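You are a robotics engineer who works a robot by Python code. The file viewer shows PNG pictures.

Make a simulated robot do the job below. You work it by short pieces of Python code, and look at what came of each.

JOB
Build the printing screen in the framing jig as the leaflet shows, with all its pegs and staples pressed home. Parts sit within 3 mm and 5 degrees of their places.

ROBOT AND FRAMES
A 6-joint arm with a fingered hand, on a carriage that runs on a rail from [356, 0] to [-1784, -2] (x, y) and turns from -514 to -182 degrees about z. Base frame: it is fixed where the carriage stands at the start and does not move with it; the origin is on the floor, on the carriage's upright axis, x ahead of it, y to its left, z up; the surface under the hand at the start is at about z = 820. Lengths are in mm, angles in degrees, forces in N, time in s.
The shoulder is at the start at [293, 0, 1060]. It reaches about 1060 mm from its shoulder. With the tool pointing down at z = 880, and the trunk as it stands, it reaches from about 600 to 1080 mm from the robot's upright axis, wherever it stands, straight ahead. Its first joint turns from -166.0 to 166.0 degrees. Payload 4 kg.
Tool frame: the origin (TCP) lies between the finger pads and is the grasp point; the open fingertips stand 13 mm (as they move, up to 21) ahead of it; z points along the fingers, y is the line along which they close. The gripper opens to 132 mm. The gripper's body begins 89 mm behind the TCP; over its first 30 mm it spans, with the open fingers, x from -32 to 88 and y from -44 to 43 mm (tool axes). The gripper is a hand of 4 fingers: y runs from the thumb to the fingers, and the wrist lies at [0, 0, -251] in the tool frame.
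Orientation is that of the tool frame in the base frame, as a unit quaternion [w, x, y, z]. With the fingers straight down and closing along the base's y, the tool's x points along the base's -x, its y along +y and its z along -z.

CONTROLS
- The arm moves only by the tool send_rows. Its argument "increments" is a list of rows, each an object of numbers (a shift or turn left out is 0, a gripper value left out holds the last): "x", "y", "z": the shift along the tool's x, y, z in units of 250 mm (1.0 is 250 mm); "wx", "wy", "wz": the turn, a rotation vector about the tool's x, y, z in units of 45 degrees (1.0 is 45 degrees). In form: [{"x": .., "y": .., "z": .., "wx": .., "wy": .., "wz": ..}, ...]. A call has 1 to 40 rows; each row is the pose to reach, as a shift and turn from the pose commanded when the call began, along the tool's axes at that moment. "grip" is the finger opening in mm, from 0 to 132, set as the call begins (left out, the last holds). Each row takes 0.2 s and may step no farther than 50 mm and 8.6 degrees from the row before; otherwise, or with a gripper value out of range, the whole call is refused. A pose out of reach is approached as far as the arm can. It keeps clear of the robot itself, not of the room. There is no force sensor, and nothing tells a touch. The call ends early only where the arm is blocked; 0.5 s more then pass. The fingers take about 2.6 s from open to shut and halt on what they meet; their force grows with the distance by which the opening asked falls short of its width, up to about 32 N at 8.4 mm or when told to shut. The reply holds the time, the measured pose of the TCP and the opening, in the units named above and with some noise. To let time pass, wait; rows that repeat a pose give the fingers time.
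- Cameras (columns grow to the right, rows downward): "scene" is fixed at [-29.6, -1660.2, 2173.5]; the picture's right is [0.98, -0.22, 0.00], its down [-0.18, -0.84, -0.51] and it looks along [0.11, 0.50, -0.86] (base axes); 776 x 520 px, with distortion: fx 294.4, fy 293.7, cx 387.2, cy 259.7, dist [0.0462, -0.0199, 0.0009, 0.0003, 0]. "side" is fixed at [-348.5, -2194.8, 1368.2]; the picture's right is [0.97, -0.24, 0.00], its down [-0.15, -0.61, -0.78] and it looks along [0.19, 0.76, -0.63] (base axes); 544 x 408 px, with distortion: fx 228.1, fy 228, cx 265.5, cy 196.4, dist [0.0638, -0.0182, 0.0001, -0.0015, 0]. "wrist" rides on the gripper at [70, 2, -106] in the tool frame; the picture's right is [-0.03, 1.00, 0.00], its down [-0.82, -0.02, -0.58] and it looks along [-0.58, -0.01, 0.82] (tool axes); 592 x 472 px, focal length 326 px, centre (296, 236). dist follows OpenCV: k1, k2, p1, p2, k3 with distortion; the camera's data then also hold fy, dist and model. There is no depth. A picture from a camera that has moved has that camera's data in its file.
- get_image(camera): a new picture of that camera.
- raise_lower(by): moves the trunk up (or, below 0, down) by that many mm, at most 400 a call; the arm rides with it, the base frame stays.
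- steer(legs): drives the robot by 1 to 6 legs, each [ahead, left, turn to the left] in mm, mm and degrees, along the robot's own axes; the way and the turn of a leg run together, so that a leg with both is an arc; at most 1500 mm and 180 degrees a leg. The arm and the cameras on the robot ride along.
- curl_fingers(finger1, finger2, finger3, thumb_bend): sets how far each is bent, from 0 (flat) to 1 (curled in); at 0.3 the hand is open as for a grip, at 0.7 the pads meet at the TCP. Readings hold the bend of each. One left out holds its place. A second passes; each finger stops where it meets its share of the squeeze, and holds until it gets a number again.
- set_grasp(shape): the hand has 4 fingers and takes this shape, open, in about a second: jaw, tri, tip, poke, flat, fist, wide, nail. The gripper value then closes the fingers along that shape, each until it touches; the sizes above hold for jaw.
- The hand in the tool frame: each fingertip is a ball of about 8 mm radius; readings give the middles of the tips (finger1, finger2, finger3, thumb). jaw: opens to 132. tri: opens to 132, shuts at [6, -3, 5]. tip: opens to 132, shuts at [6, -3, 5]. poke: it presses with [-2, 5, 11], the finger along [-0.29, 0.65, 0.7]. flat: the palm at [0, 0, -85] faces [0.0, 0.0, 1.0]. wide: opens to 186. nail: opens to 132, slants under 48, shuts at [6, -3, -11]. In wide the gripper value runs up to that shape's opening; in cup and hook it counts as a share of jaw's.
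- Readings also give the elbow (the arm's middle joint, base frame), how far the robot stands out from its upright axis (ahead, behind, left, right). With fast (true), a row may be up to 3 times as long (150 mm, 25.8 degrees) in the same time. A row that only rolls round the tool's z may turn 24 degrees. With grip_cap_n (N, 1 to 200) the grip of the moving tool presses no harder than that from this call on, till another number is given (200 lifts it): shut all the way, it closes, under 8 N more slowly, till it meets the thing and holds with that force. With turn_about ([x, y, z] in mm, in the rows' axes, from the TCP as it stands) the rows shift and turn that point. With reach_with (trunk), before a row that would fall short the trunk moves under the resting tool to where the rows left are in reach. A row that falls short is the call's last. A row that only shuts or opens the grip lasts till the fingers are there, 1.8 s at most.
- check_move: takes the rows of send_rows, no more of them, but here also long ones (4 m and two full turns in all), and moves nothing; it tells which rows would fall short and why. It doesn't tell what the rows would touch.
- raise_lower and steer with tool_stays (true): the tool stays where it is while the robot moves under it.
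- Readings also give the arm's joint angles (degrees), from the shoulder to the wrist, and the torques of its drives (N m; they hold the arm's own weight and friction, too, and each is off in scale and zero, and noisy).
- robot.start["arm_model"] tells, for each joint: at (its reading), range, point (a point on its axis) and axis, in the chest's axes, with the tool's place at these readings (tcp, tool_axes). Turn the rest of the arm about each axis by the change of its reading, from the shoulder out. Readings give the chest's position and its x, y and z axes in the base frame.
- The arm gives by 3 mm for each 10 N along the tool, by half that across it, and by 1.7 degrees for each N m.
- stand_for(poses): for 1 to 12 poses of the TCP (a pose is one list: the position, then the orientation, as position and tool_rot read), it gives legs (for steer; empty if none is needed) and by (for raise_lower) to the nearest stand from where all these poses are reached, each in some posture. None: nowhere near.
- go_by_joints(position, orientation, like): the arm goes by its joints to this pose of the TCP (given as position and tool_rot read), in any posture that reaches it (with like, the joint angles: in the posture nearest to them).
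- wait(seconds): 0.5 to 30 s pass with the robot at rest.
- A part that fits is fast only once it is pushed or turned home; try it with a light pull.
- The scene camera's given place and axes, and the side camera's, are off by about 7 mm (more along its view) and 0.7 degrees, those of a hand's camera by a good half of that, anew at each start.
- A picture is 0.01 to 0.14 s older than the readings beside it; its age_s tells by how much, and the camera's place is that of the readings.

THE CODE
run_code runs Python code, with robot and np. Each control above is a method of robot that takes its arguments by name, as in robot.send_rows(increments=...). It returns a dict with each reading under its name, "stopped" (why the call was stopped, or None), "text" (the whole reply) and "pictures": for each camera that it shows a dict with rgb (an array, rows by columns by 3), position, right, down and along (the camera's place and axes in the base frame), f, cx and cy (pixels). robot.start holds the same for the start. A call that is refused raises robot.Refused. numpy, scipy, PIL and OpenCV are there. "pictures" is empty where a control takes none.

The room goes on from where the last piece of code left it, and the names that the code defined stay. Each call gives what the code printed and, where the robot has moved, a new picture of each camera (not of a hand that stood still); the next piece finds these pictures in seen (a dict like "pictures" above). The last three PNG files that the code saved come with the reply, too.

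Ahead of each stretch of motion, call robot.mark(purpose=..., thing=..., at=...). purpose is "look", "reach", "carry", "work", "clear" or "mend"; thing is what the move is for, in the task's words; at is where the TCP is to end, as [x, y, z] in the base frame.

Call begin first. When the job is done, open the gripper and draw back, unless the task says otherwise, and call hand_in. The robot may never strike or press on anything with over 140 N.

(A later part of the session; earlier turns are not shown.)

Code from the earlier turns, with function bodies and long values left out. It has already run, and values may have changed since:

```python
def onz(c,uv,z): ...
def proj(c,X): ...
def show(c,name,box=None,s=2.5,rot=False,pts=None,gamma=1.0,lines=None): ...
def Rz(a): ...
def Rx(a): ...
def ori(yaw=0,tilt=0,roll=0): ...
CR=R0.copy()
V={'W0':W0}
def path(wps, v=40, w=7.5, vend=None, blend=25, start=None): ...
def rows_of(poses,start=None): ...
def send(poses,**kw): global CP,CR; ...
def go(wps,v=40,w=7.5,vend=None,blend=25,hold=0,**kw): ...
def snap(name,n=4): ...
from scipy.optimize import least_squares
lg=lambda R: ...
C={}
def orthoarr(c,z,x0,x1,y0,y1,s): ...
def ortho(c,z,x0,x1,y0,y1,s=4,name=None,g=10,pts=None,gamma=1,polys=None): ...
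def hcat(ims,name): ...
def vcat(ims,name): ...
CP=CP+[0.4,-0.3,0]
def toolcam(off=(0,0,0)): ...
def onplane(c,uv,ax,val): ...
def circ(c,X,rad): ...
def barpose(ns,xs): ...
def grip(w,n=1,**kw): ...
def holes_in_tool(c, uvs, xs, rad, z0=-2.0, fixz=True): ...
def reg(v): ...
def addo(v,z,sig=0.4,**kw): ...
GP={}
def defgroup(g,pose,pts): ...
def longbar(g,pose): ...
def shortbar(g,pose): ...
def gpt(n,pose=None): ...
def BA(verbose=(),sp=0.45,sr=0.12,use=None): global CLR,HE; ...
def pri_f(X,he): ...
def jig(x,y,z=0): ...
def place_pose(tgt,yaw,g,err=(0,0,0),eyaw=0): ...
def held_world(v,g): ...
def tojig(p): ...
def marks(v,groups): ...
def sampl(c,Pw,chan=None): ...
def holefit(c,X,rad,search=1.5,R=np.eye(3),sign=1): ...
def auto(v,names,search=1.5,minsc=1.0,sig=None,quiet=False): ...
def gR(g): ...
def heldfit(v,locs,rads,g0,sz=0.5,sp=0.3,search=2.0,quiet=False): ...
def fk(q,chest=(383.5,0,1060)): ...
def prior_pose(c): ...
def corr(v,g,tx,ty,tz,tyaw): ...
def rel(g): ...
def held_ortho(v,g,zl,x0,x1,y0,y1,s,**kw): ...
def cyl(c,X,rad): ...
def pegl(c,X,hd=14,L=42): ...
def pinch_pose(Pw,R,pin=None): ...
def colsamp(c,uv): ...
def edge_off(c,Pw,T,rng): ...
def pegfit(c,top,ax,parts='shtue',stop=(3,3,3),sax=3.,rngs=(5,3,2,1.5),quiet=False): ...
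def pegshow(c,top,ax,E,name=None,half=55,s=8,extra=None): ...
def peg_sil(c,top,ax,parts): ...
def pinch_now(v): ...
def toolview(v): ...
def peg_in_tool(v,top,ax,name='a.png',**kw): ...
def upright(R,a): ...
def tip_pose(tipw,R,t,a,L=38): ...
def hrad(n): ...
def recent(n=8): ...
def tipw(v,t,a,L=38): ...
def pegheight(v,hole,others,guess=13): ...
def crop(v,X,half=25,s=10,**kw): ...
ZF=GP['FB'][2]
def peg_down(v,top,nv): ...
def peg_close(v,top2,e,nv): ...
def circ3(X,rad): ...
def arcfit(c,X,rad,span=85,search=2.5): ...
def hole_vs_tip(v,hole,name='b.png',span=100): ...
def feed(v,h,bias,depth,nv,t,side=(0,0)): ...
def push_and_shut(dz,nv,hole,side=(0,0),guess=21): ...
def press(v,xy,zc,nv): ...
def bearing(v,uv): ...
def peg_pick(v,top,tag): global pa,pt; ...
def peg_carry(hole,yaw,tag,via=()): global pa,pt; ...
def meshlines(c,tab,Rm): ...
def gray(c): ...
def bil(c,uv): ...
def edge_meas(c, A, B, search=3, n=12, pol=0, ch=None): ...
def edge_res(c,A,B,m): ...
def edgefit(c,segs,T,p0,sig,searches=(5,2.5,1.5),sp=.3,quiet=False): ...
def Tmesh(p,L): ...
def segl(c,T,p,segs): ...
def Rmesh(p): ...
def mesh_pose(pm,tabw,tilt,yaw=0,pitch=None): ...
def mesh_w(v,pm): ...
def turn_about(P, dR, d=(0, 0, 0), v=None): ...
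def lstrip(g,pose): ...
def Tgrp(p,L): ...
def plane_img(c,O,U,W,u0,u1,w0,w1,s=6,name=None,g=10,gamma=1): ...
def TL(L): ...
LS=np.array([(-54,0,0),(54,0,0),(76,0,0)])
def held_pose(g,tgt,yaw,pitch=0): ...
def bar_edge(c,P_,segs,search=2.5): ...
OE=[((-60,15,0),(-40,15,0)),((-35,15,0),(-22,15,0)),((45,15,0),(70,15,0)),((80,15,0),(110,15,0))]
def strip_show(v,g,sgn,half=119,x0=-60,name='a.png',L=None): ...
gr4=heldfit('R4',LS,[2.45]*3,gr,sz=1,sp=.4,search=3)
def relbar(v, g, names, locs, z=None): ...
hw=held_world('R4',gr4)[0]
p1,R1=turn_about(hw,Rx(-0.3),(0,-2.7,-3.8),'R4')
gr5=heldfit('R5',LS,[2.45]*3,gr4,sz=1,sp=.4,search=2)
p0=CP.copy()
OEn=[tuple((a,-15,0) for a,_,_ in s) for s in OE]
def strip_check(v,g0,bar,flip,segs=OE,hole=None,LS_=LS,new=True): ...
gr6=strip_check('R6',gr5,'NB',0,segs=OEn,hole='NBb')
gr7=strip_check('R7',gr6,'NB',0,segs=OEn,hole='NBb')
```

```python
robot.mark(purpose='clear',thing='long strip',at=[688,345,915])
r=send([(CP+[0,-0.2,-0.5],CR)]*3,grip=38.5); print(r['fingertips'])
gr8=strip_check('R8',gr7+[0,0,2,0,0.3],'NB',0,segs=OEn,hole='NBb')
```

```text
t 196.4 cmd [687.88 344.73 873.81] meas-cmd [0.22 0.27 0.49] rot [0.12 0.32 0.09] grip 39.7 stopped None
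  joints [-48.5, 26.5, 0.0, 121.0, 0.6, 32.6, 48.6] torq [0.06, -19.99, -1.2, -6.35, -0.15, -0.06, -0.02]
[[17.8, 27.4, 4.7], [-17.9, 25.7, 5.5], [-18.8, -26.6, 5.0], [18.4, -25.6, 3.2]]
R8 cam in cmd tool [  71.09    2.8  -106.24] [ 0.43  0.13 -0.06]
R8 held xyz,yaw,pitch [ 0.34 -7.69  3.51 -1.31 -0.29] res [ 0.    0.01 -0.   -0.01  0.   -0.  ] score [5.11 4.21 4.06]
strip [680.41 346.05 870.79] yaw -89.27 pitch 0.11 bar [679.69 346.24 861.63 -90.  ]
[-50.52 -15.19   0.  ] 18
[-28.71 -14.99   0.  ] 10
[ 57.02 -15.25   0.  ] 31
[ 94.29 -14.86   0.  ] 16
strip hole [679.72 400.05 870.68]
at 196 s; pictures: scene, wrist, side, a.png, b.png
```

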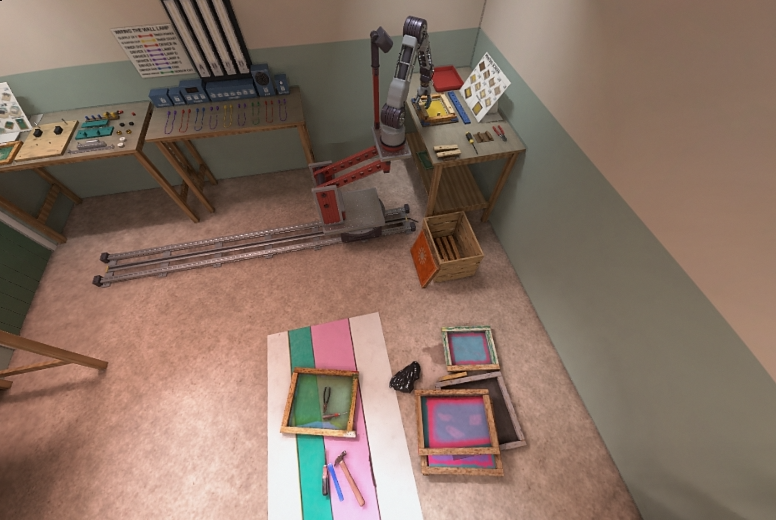

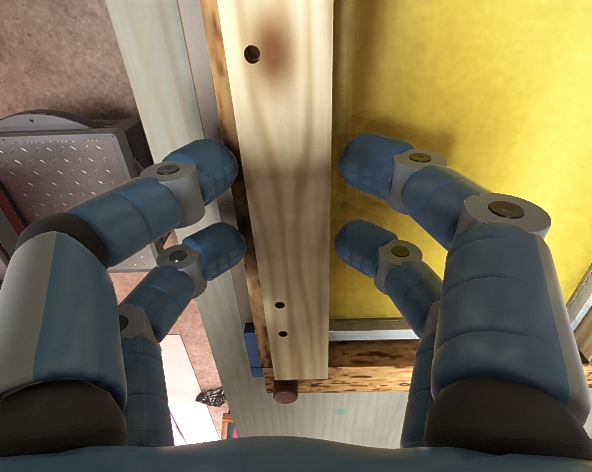

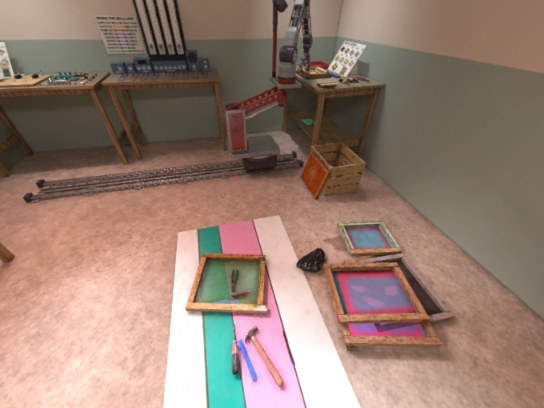

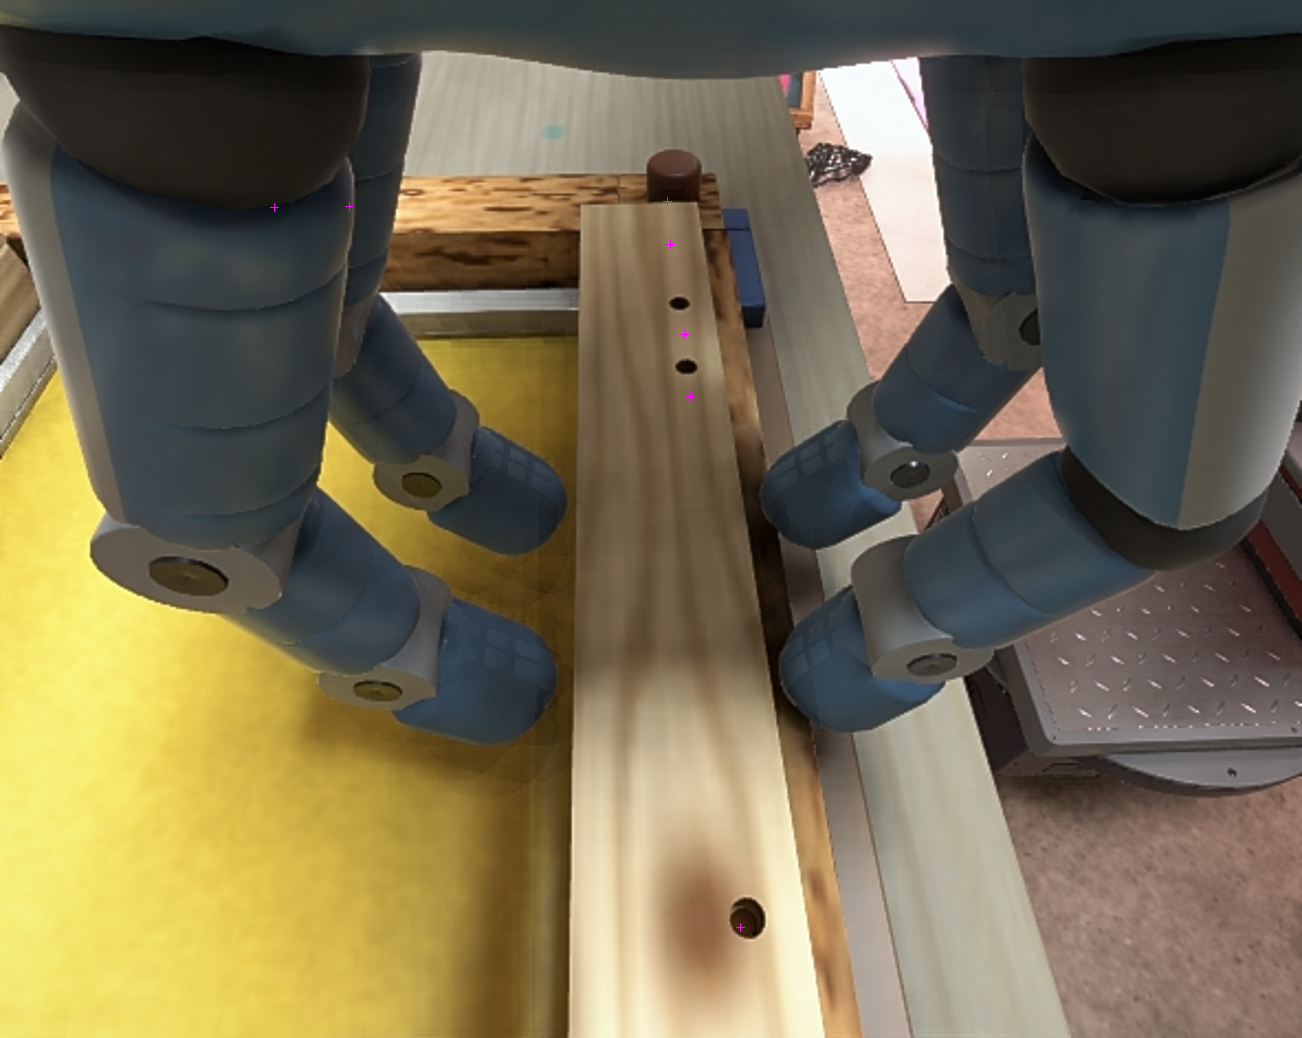

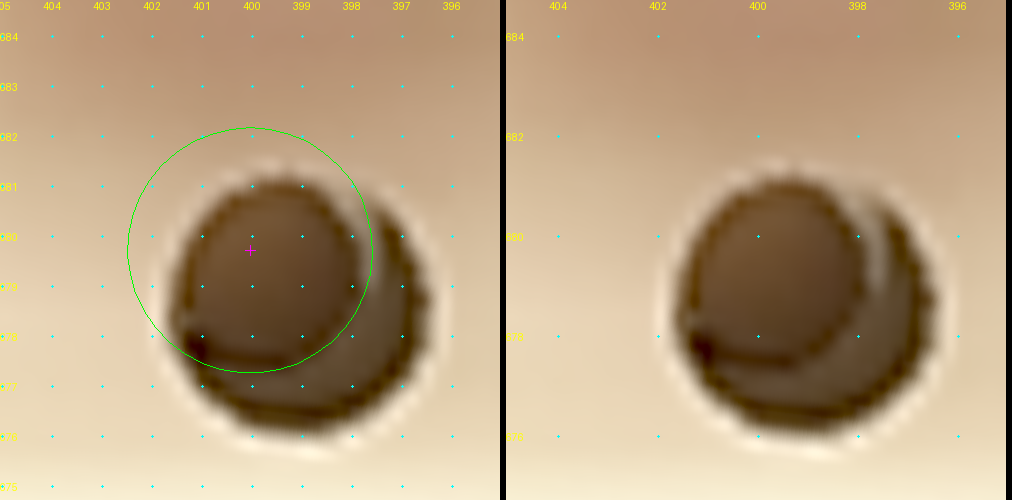

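```python
robot.mark(purpose='mend',thing='long strip',at=[685,300,875])
p0=CP.copy()
r=go([(p0+[0.3,-8,1.0],None),(p0+[0.3,-42,1.0],None),(p0+[-3.0,-44,1.0],None)],v=12,vend=1.2,blend=1.5,hold=1)
LScd=np.array([(54,0,0),(76,0,0)])
snap('R9',4);reg('R9')
g=heldfit('R9',LScd,[2.45]*2,gr8+[44,2,1,0.5,0],sz=.5,sp=.1,search=3)
c=C['R9']; p,yw,pt=held_world('R9',g); print(p,yw,pt)
P_=np.r_[GP['NB'][:2],p[2],-90]
print('strip edges'); bar_edge(c,P_,[((-15,24,0),(10,24,0)),((85,24,0),(115,24,0)),((-15,-8,0),(10,-8,0)),((85,-8,0),(115,-8,0))],4)
print('bar edge'); bar_edge(c,GP['NB'],[((-15,-15,0),(10,-15,0)),((95,-15,0),(115,-15,0)),((123,-15,0),(145,-15,0))],3)
show(c,'a.png',s=2.2,rot=True,pts=marks('R9',['NB','RB']))
```

```text
t 198.1 cmd [684.88 300.73 874.81] meas-cmd [-0.28  2.07  0.99] rot [0.12 0.32 0.09] grip 38.7 stopped None
  joints [-45.0, 23.4, 0.0, 126.8, 0.7, 29.8, 45.0] torq [0.08, -18.38, -1.16, -5.23, -0.19, -0.08, 0.0]
R9 cam in cmd tool [  71.37    1.4  -107.24] [ 0.31  0.14 -0.11]
R9 held xyz,yaw,pitch [43.84 -5.56  4.49 -0.69 -0.29] res [ 0.    0.01 -0.   -0.01] score [3.86 3.92]
[679.27 346.62 871.39] -89.8807201458226 0.07875596127470777
strip edges
[-3.41 23.67  0.  ] 64
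[99.19 23.95  0.  ] 46
[-3.35 -8.4   0.  ] 62
[99.23 -8.24  0.  ] 42
bar edge
[ -3.24 -15.76   0.  ] 8
[104.75 -15.5    0.  ] 16
[133.59 -14.79   0.  ] 13
at 198 s; pictures: scene, wrist, side, a.png
```

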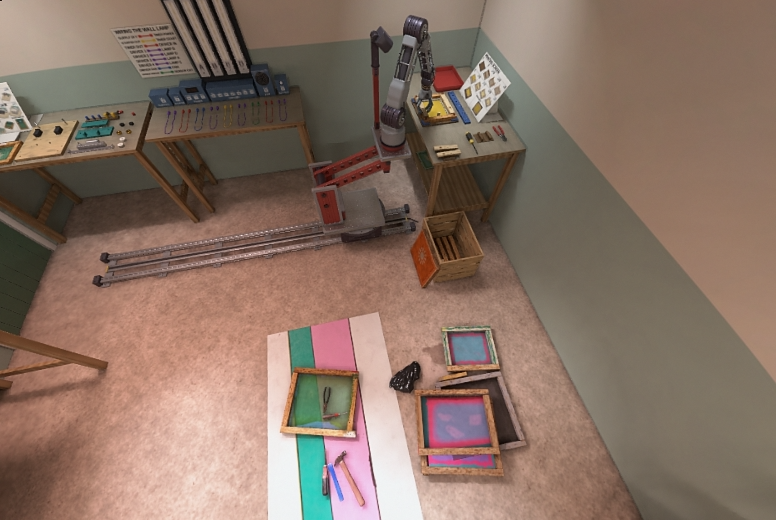

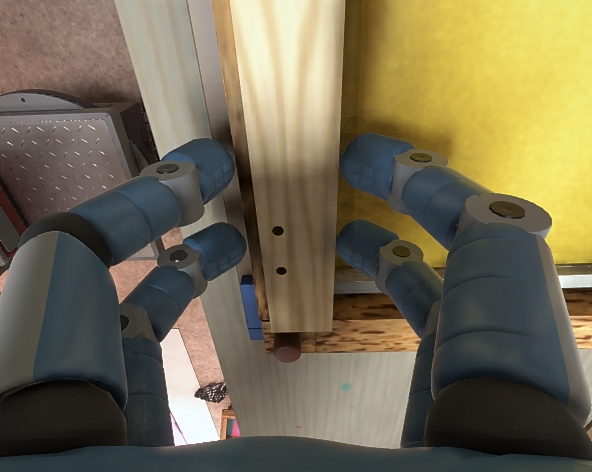

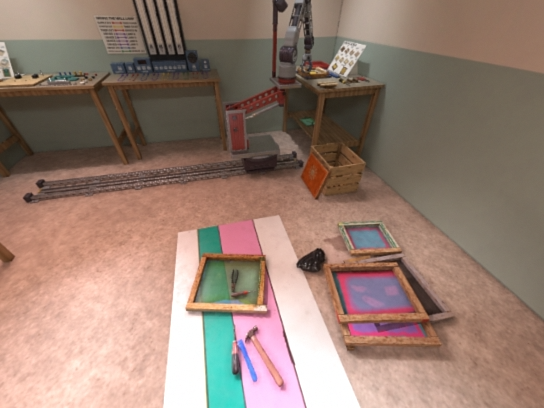

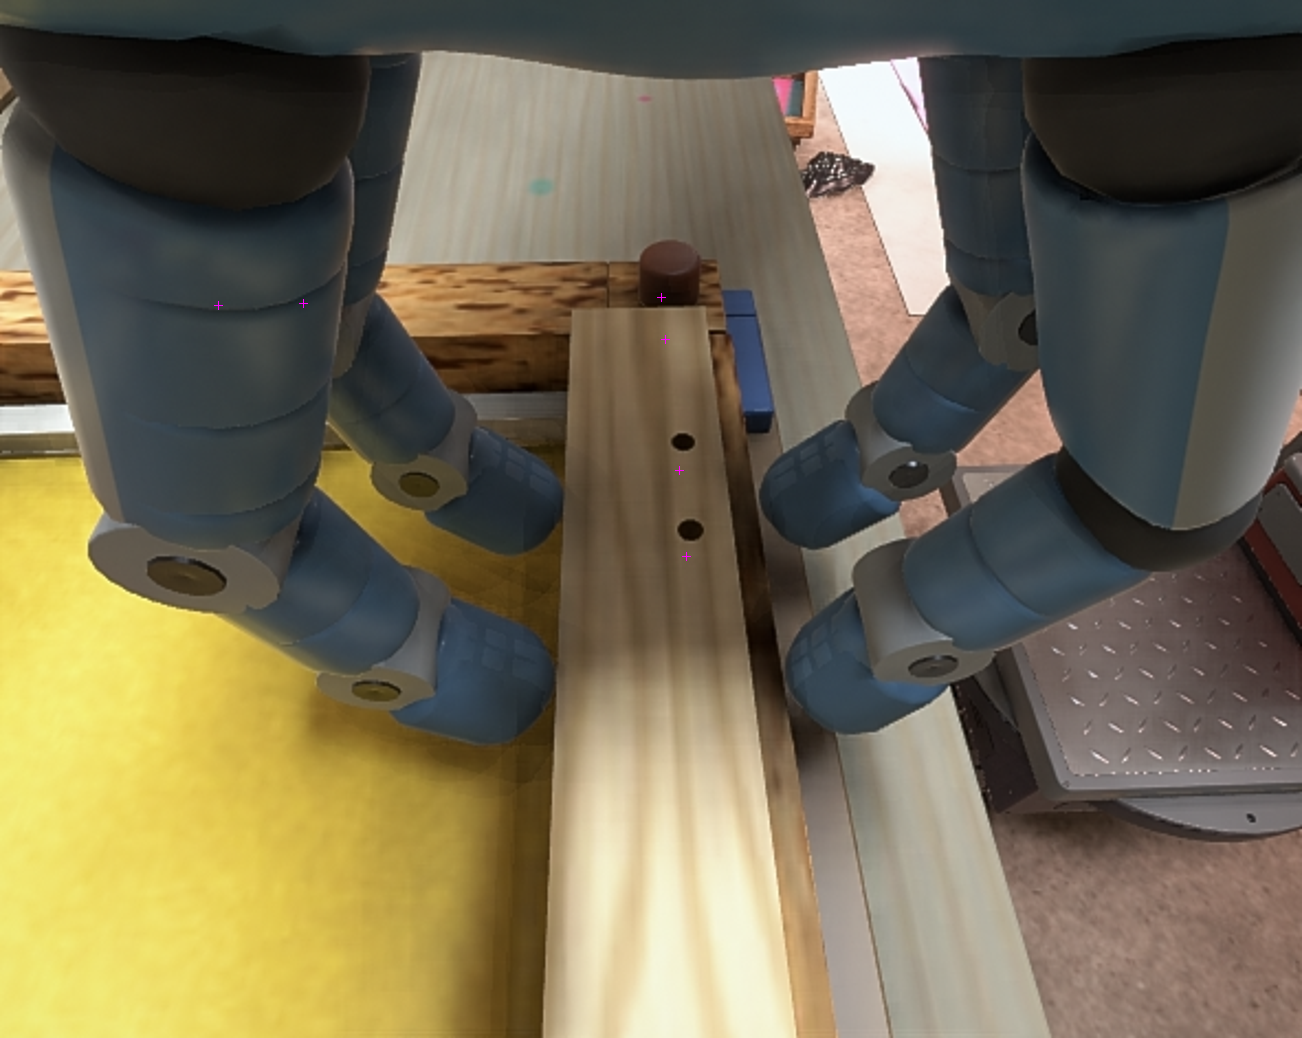

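```python
robot.mark(purpose='clear',thing='long strip',at=[688,300,915])
tg=np.array([731.3+42,-106.4+8-0.4,872])
ps=path([(CP+[2,0,6],CR),(CP+[3,0,42],CR),(np.r_[tg[0]-2,tg[1]+8,912],ori(-1)),(tg,ori(-1))],v=42,vend=4,blend=16)
print(robot.check_move(increments=rows_of(ps))['text'],[np.round(p[0]) for p in ps[:4]])
send(ps[:2])
robot.mark(purpose='reach',thing='short strip',at=[773,-99,855])
send(ps[2:]+[ps[-1]])
snap('S1v',4);reg('S1v')
SS=np.array([(-11,0,0),(11,0,0)])
g=heldfit('S1v',SS,[2.45]*2,np.r_[42,-7.6,20.6,-.5,0],sz=.7,sp=.1,search=4); gs1=g
strip_show('S1v',g,-1,half=80,x0=-25,L=SS); print(held_world('S1v',g))
ortho(C['S1v'],851.4,700,830,-200,-60,s=7,name='b.png')
```

```text
every row is in reach
fingertips at the last pose, as now bent (base frame): [[755.0, -70.0, 866.0], [791.0, -71.0, 866.0], [790.0, -125.0, 866.0], [754.0, -124.0, 866.0]] [array([687., 301., 891.]), array([690., 292., 916.]), array([696., 261., 916.]), array([703., 229., 916.])]
t 199.0 cmd [689.69 292.15 916.2 ] meas-cmd [ 1.41  1.85 -0.5 ] rot [ 0.36  0.25 -0.01] grip 38.7 stopped None
  joints [-43.6, 18.4, 0.0, 126.0, 0.7, 35.5, 41.8] torq [0.28, -16.77, -1.39, -7.24, -0.15, 0.02, -0.01]
t 202.4 cmd [773.3 -98.8 872. ] meas-cmd [-0.8  1.6 -1.1] rot [ 0.35  0.34 -0.15] grip 38.6 stopped None
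  joints [14.1, 21.8, 0.0, 130.9, 0.3, 27.7, -103.1] torq [0.15, -17.49, -1.22, -4.96, -0.3, -0.08, 0.02]
S1v cam in cmd tool [  68.78    4.2  -106.  ] [-0.2   0.49  0.32]
S1v held xyz,yaw,pitch [ 44.29 -10.29  20.15   5.32  -0.  ] res [-0.    0.06  0.01 -0.08] score [5.67 5.11]
(array([ 728.58, -106.24,  851.5 ]), np.float64(-6.557403721245709), np.float64(-0.42743499091068327))
at 202 s; pictures: scene, wrist, side, a.png, b.png
```

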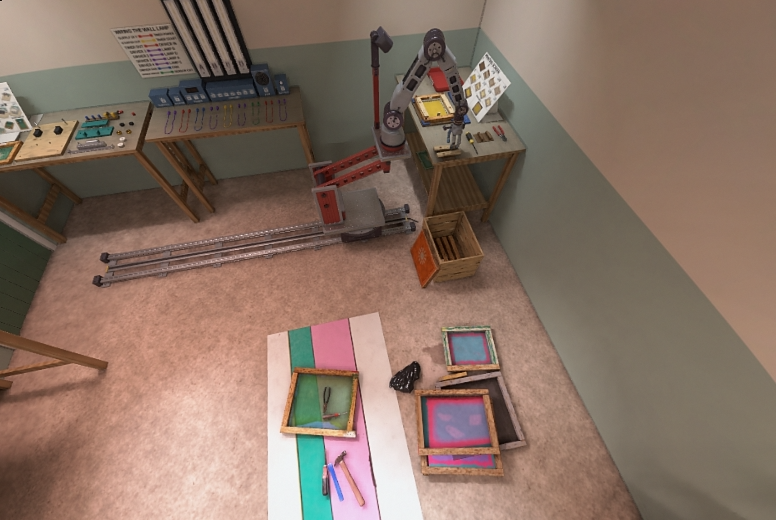

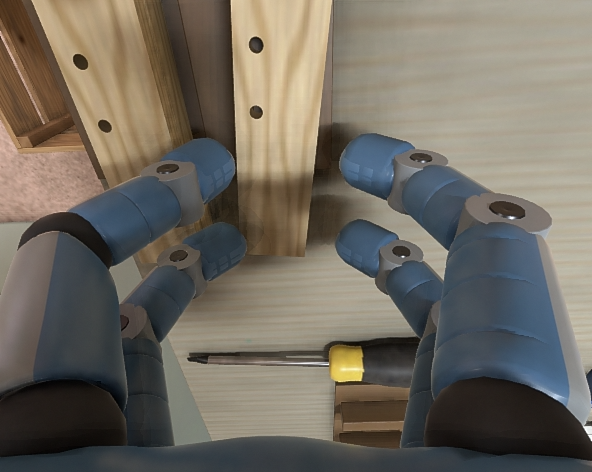

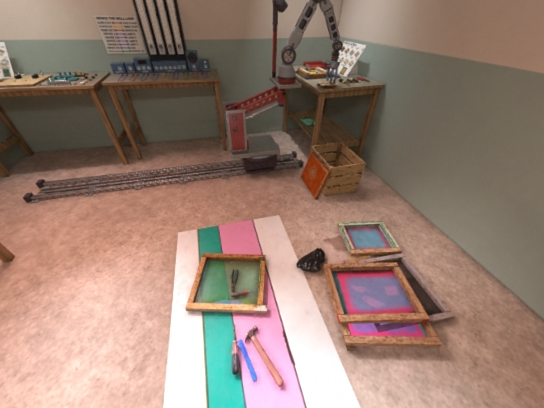

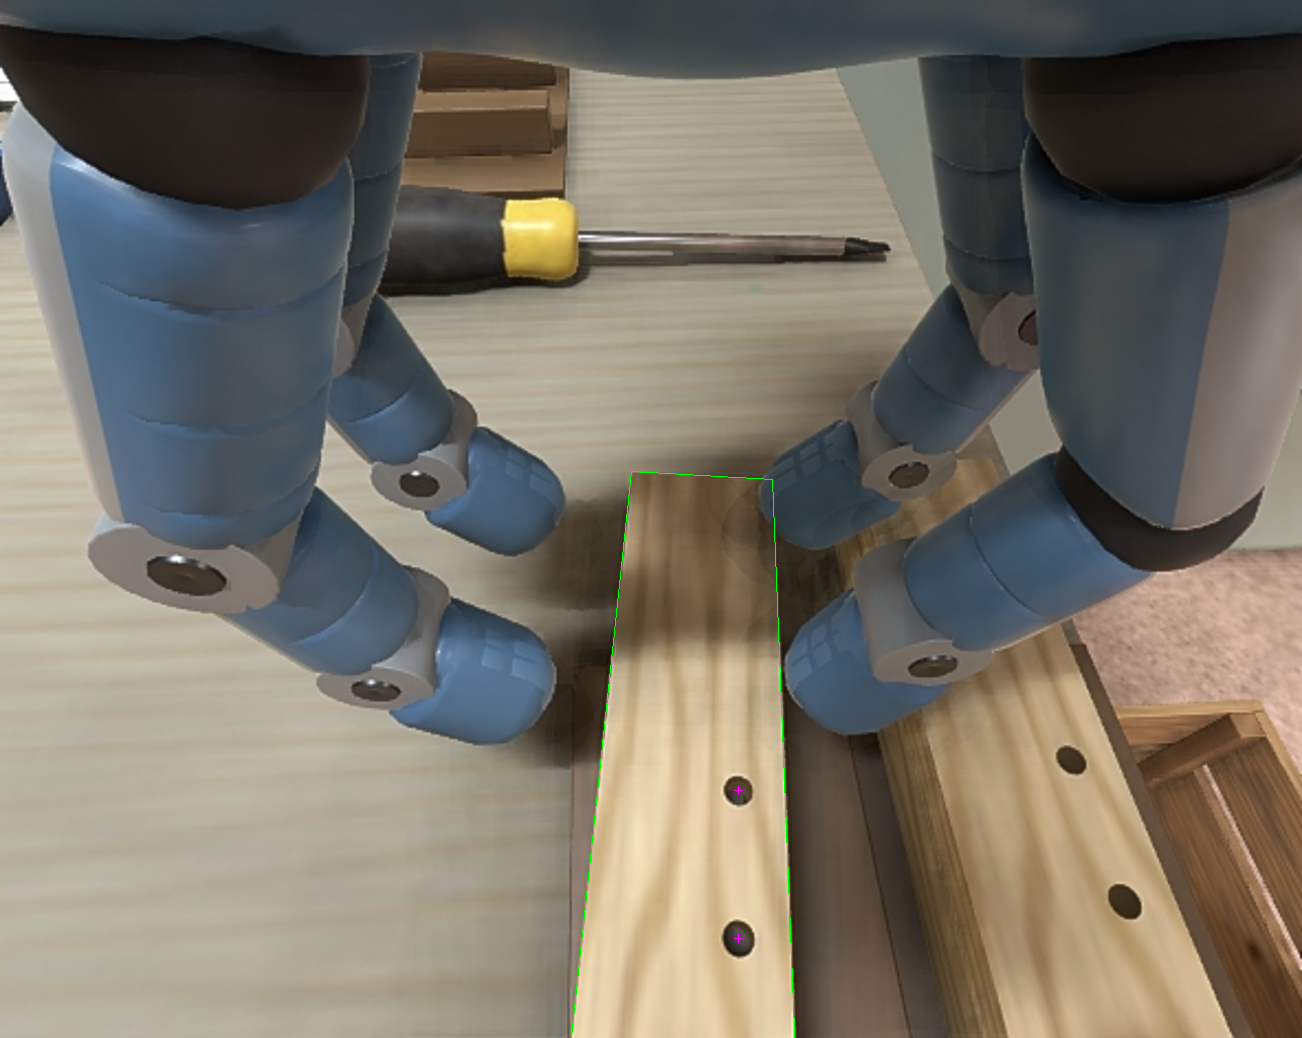

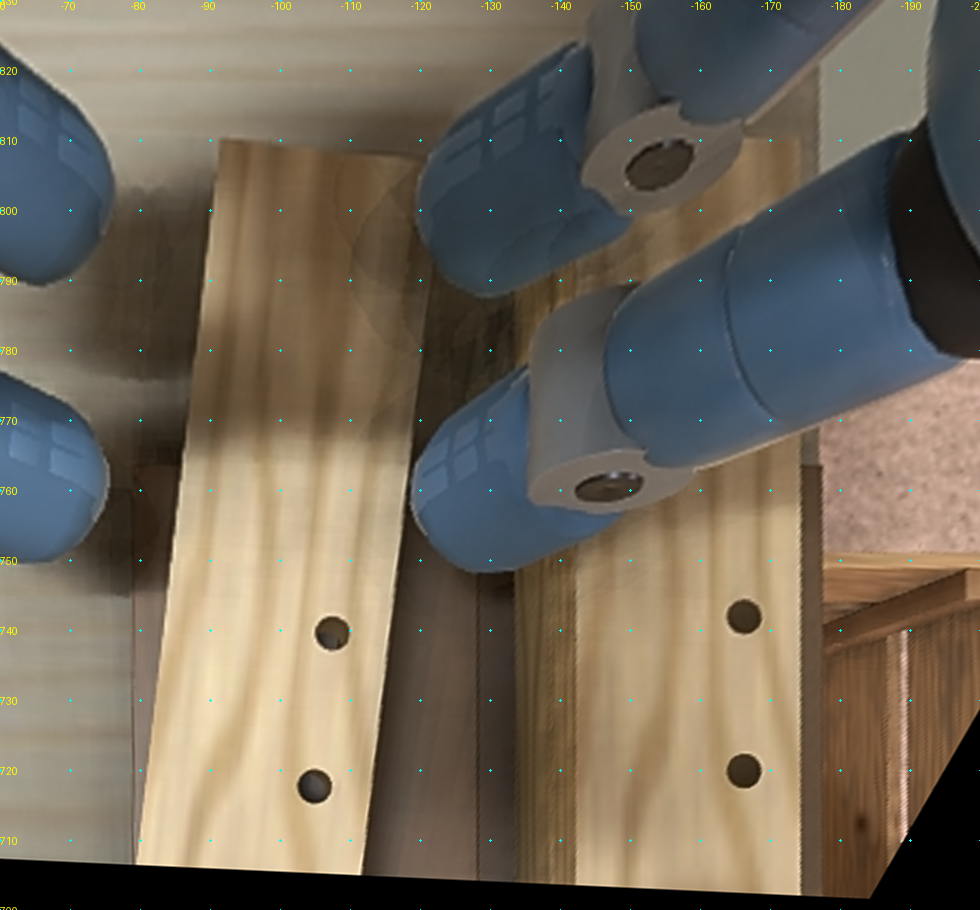

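```python
def regrasp_pose(v,g,gd):
    # commanded pose that puts the part (at g in the tool in view v) at gd in the tool
    Rt=gR(g)@gR(gd).T; t=g[:3]-Rt@np.array(gd[:3])
    return V[v]['CP']+V[v]['CR']@t,V[v]['CR']@Rt
gd=np.array([42,-8.7,3.2,-0.5,0.0])
p,R=regrasp_pose('S1v',gs1,gd); print(p,lg(R@CR.T))
r=go([(p+[0,0,14.5],R),(p,R)],v=7,w=3,vend=3,blend=1.5,hold=1)
snap('S2v',3);reg('S2v')
g=heldfit('S2v',SS,[2.45]*2,gd,sz=.7,sp=.1,search=3)
def Tpart(p,L): return p[:3]+L@gR(p).T
def sfit(v,g,sgn=-1,quiet=False):
    tv=toolview(v); SE=[((-20,8*sgn,0),(5,8*sgn,0)),((-20,-24*sgn,0),(5,-24*sgn,0)),((37,8*sgn,0),(44,8*sgn,0)),((37,-24*sgn,0),(44,-24*sgn,0)),((73,8*sgn,0),(79,8*sgn,0)),((73,-24*sgn,0),(79,-24*sgn,0)),((80,4*sgn,0),(80,-20*sgn,0))]
    g=np.array(g,float); g0=g.copy()
    for se in (3,1.5):
        H=[holefit(tv,Tpart(g,l.astype(float)),2.45,1.0,gR(g))[0] for l in SS]; U=proj(tv,H)
        M=[edge_meas(tv,*Tpart(g,np.array(s,float)),search=se) for s in SE]
        f=lambda q: np.r_[[edge_res(tv,*Tpart(q,np.array(s,float)),m)/.3 for s,m in zip(SE,M)],(proj(tv,Tpart(q,SS))-U).ravel()/.2,(q[2]-g0[2])/1.5,(q[4]-g0[4])/.5]
        g=least_squares(f,g,loss='soft_l1',f_scale=1.5).x
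    if not quiet: print(v,'sfit',g,np.round(f(g)[:-2],1))
    return g
g=sfit('S2v',g); gs2=g; strip_show('S2v',g,-1,half=80,x0=-25,L=SS)
if 1.8<g[2]<4.2 and abs(g[1]+8.2)<1.8:
    grip(27.5,3,grip_cap_n=8); grip(27.5,1,grip_cap_n=30)
    robot.mark(purpose='carry',thing='short strip',at=[828,219,874.5])
    r=go([(CP+[0,0,24],None)],v=8,vend=6,hold=0); print(r['fingertips'])
    snap('S3v',3);reg('S3v')
    gs=sfit('S3v',heldfit('S3v',SS,[2.45]*2,g,sz=.7,sp=.2,search=3)); strip_show('S3v',gs,-1,half=80,x0=-25,L=SS)
```

```text
[ 771.57 -104.67  855.05] [-0.   -0.   -5.82]
t 203.7 cmd [ 771.57 -104.67  855.05] meas-cmd [ 1.13  0.77 -0.45] rot [ 0.25  0.33 -0.18] grip 38.6 stopped None
  joints [15.1, 23.9, 0.0, 131.5, 0.4, 24.9, -98.5] torq [0.41, -17.54, -1.33, -4.4, -0.27, -0.07, 0.06]
S2v cam in cmd tool [  70.32    3.84 -106.35] [-0.25  0.29  0.18]
S2v held xyz,yaw,pitch [41.81 -7.9   3.2  -0.24 -0.  ] res [ 0.  0. -0. -0.] score [5.61 4.99]
Traceback (most recent call last):
  File "code119", line 21, in <module>
    g=sfit('S2v',g); gs2=g; strip_show('S2v',g,-1,half=80,x0=-25,L=SS)
  File "code119", line 16, in sfit
    M=[edge_meas(tv,*Tpart(g,np.array(s,float)),search=se) for s in SE]
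       ~~~~~~~~~^^^^^^^^^^^^^^^^^^^^^^^^^^^^^^^^^^^^^^^^^^
  File "code89", line 12, in edge_meas
    I=bil(c,U[:,None]+o[None,:,None]*nr).mean(0)
      ~~~^^^^^^^^^^^^^^^^^^^^^^^^^^^^^^^
  File "code89", line 6, in bil
    return np.stack([ndi.map_coordinates(g[...,k],[u[:,1],u[:,0]],order=1,mode='nearest') for k in range(3)],-1).reshape(*sh,3)
                     ~~~~~~~~~~~~~~~~~~~^^^^^^^^^^^^^^^^^^^^^^^^^^^^^^^^^^^^^^^^^^^^^^^^^
RuntimeError: invalid shape for coordinate array
at 204 s; pictures: scene, wrist, side
```

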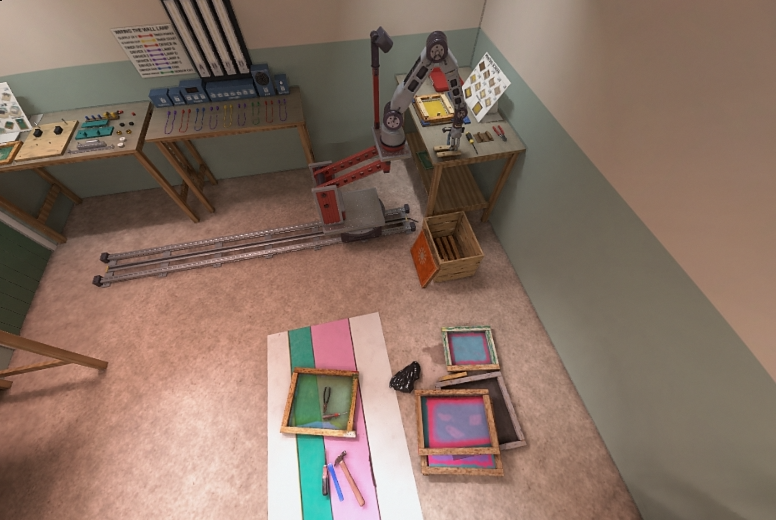

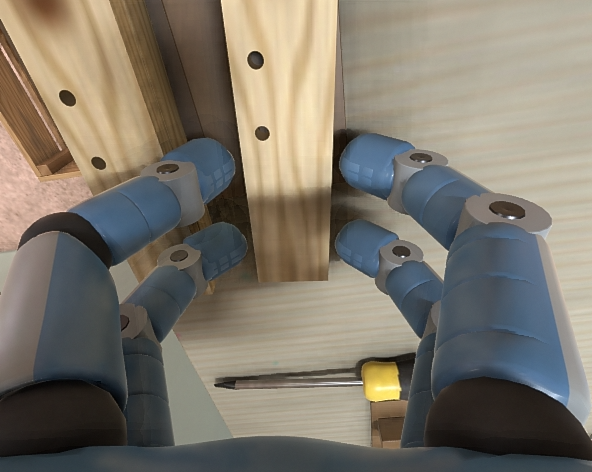

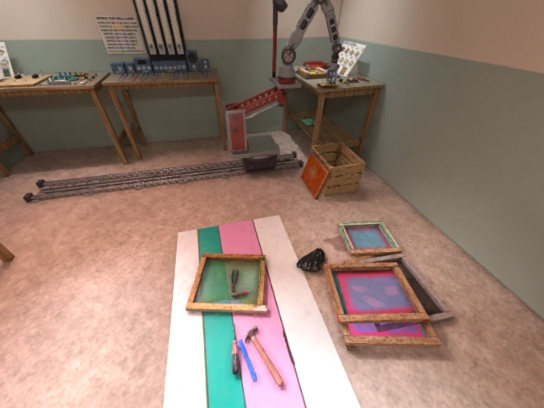

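```python
def gray(c):
    if 'rgbf' not in c: c['rgbf']=np.clip(c['rgb'],0,255).astype(float)
    return c['rgbf']
for v in C:
    if 'gray' in C[v] and C[v]['gray'].ndim==3: del C[v]['gray']
g=sfit('S2v',g); gs2=g; strip_show('S2v',g,-1,half=80,x0=-25,L=SS)
if 1.8<g[2]<4.2 and abs(g[1]+8.2)<1.8:
    grip(27.5,3,grip_cap_n=8); grip(27.5,1,grip_cap_n=30)
    robot.mark(purpose='carry',thing='short strip',at=[828,219,874.5])
    r=go([(CP+[0,0,24],None)],v=8,vend=6,hold=0); print(r['fingertips'])
    snap('S3v',3);reg('S3v')
    gs=sfit('S3v',heldfit('S3v',SS,[2.45]*2,g,sz=.7,sp=.2,search=3)); strip_show('S3v',gs,-1,half=80,x0=-25,L=SS)
```

```text
S2v sfit [41.85 -7.87  2.98 -0.31  0.18] [ 0.6  0.3  0.3 -0.8  0.5 -0.3 -0.4 -0.6 -0.1  0.1 -0. ]
t 204.8 cmd [ 771.57 -104.67  855.05] meas-cmd [ 0.83  0.77 -0.65] rot [ 0.25  0.33 -0.06] grip 30.1 stopped None
  joints [15.1, 23.9, 0.0, 131.5, 0.5, 24.9, -98.6] torq [0.15, -18.12, -0.96, -5.38, -0.22, 0.05, 0.01]
  tips [[17.8, 22.3, 4.3], [-18.4, 21.8, 5.0], [-18.3, -21.4, 4.2], [18.5, -21.3, 4.6]] [0.62, 0.62, 0.62, 0.61]
t 205.4 cmd [ 771.57 -104.67  855.05] meas-cmd [ 0.83  0.87 -0.55] rot [ 0.25  0.33 -0.18] grip 29.4 stopped None
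  joints [15.1, 23.9, 0.0, 131.5, 0.5, 24.9, -98.6] torq [0.38, -17.75, -1.41, -5.15, -0.16, 0.11, 0.06]
  tips [[17.8, 22.3, 4.3], [-18.4, 21.8, 5.0], [-17.9, -21.1, 3.6], [18.5, -21.3, 4.6]] [0.62, 0.62, 0.62, 0.61]
t 206.7 cmd [ 771.57 -104.67  879.05] meas-cmd [-0.37  0.37 -1.55] rot [ 0.24  0.22 -0.06] grip 29.9 stopped None
  joints [15.2, 20.8, 0.0, 130.9, 0.4, 28.6, -98.6] torq [-0.48, -16.91, -1.17, -5.58, -0.12, 0.0, 0.08]
[[18.3, 20.8, 3.4], [-17.9, 20.7, 3.9], [-17.5, -21.5, 5.1], [18.5, -21.3, 4.6]]
S3v cam in cmd tool [  68.92    2.3  -106.75] [-0.28  0.26  0.17]
S3v held xyz,yaw,pitch [41.64 -7.62  2.33  0.31  0.16] res [ 0.    0.07 -0.   -0.09] score [5.63 5.28]
S3v sfit [41.68 -7.61  2.17  0.28  0.21] [-0.3  0.5  0.4 -0.6  0.1  0.  -0.3 -0.1  0.3 -0.1 -0.5]
at 207 s; pictures: scene, wrist, side, a.png
```

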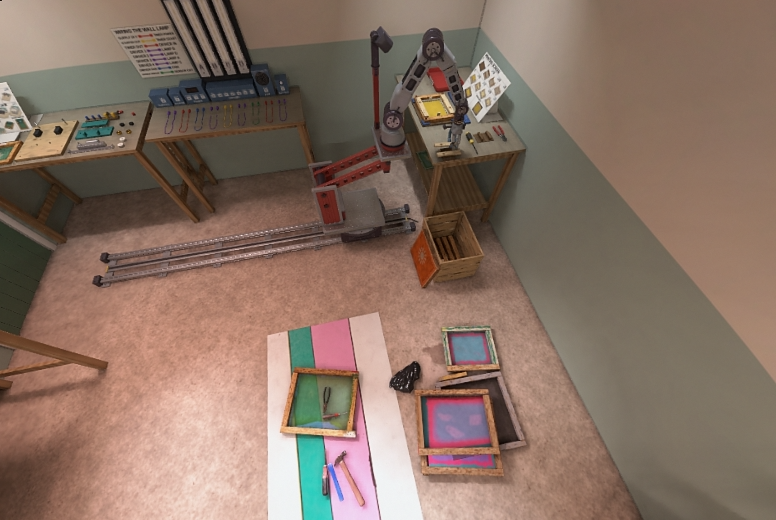

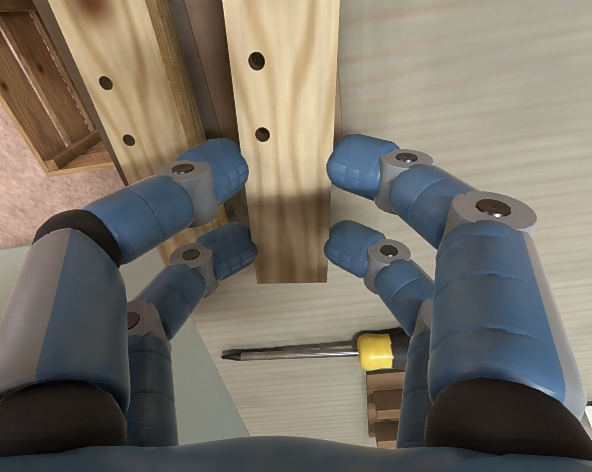

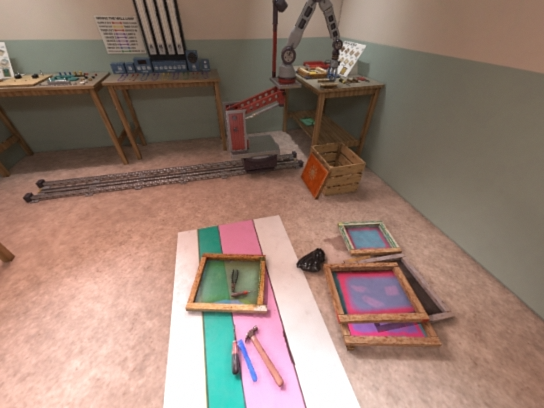

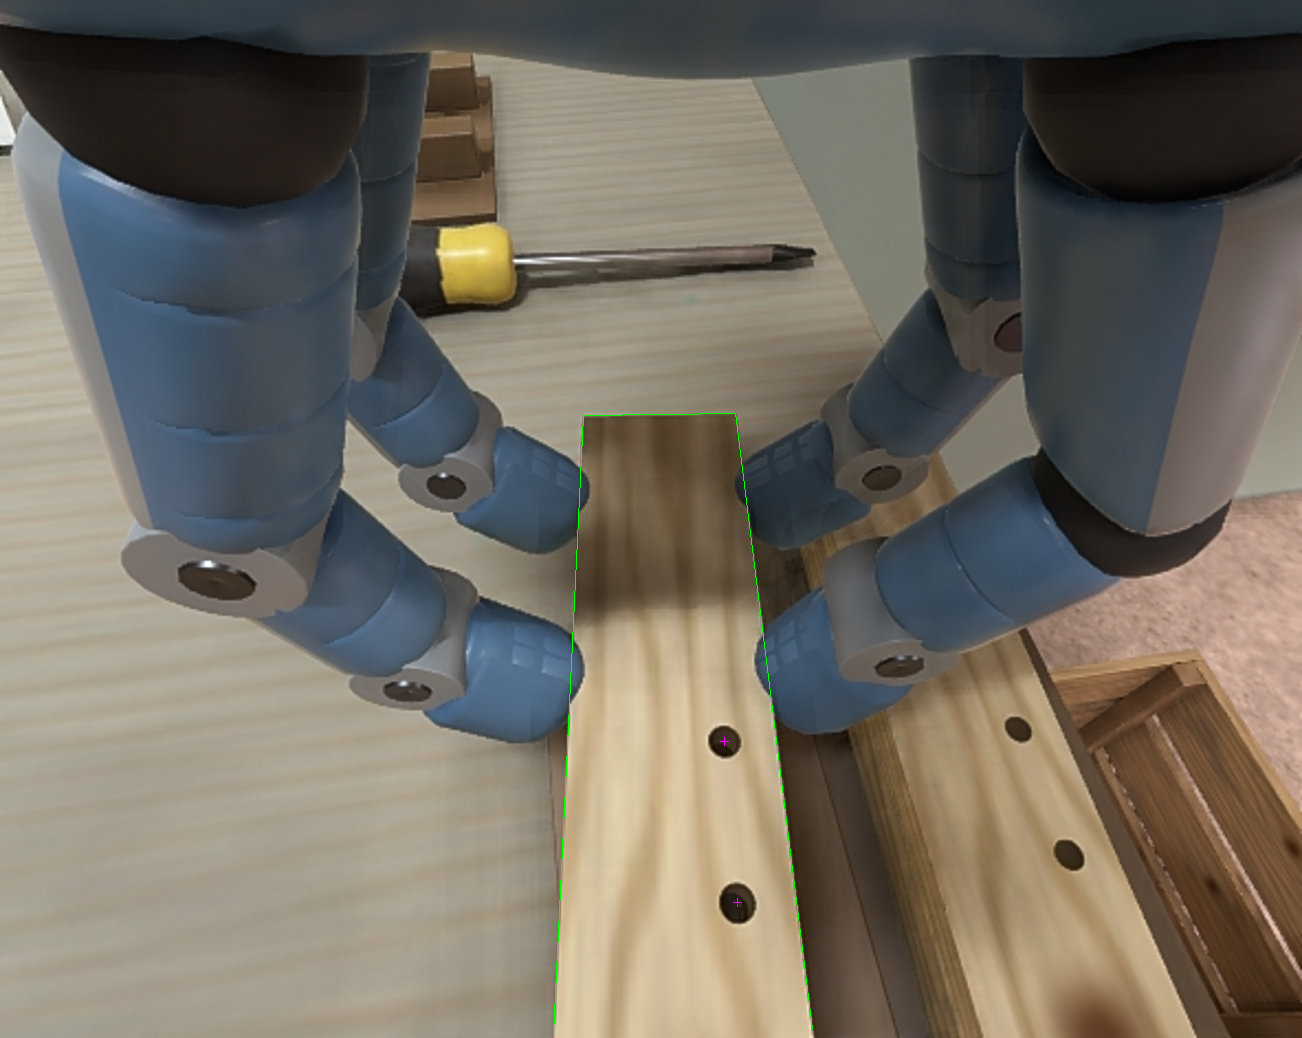

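```python
ph,Rh=held_pose(gs,[785.4,211-32,ZF+9+27+4],0)
print(ph,lg(Rh@ori(0).T))
ps=path([(np.array([778,-85,905]),Rz(1.5)@CR),(ph+[-1,-12,2],Rh),(ph,Rh)],v=34,vend=4,blend=12)
print(robot.check_move(increments=rows_of(ps))['text'])
send(ps+[ps[-1]])
snap('S4v',4);reg('S4v')
gs4=sfit('S4v',gs)
show(C['S4v'],'a.png',s=2.2,rot=True,pts=marks('S4v',['FB','NB','RB','LB','rack']))
d,dy=relbar('S4v',gs4,['RBa','RBb'],[-11,11])
ortho(C['S4v'],870.7,760,920,180,320,s=6,name='b.png')
```

```text
[827.03 186.81 904.19] [-0.   -0.21  0.28]
every row is in reach
fingertips at the last pose, as now bent (base frame): [[809.0, 209.0, 900.0], [845.0, 209.0, 900.0], [845.0, 167.0, 899.0], [809.0, 167.0, 899.0]]
t 209.8 cmd [827.03 186.81 904.19] meas-cmd [-0.93  2.59 -0.29] rot [ 0.12  0.09 -0.16] grip 29.1 stopped None
  joints [-23.0, 25.2, 0.0, 116.7, 0.1, 37.9, -67.2] torq [0.48, -20.33, -0.99, -6.88, -0.1, -0.04, 0.01]
S4v cam in cmd tool [  68.82    3.92 -106.86] [-0.14  0.03  0.15]
S4v sfit [41.63 -7.45  3.08  0.32 -0.54] [-0.3  0.6  0.5  0.6  0.4 -1.8 -0.  -0.5  0.1  0.2 -0.1]
bar [784.98 210.84 861.63] yaw -0.23 scale 1.0000 scores [4.  4.1] | strip [785.5  181.2  901.08] yaw -0.19 pitch 0.68 | d [ -0.52  29.65 -39.45] dyaw -0.04
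at 210 s; pictures: scene, wrist, side, a.png, b.png
```

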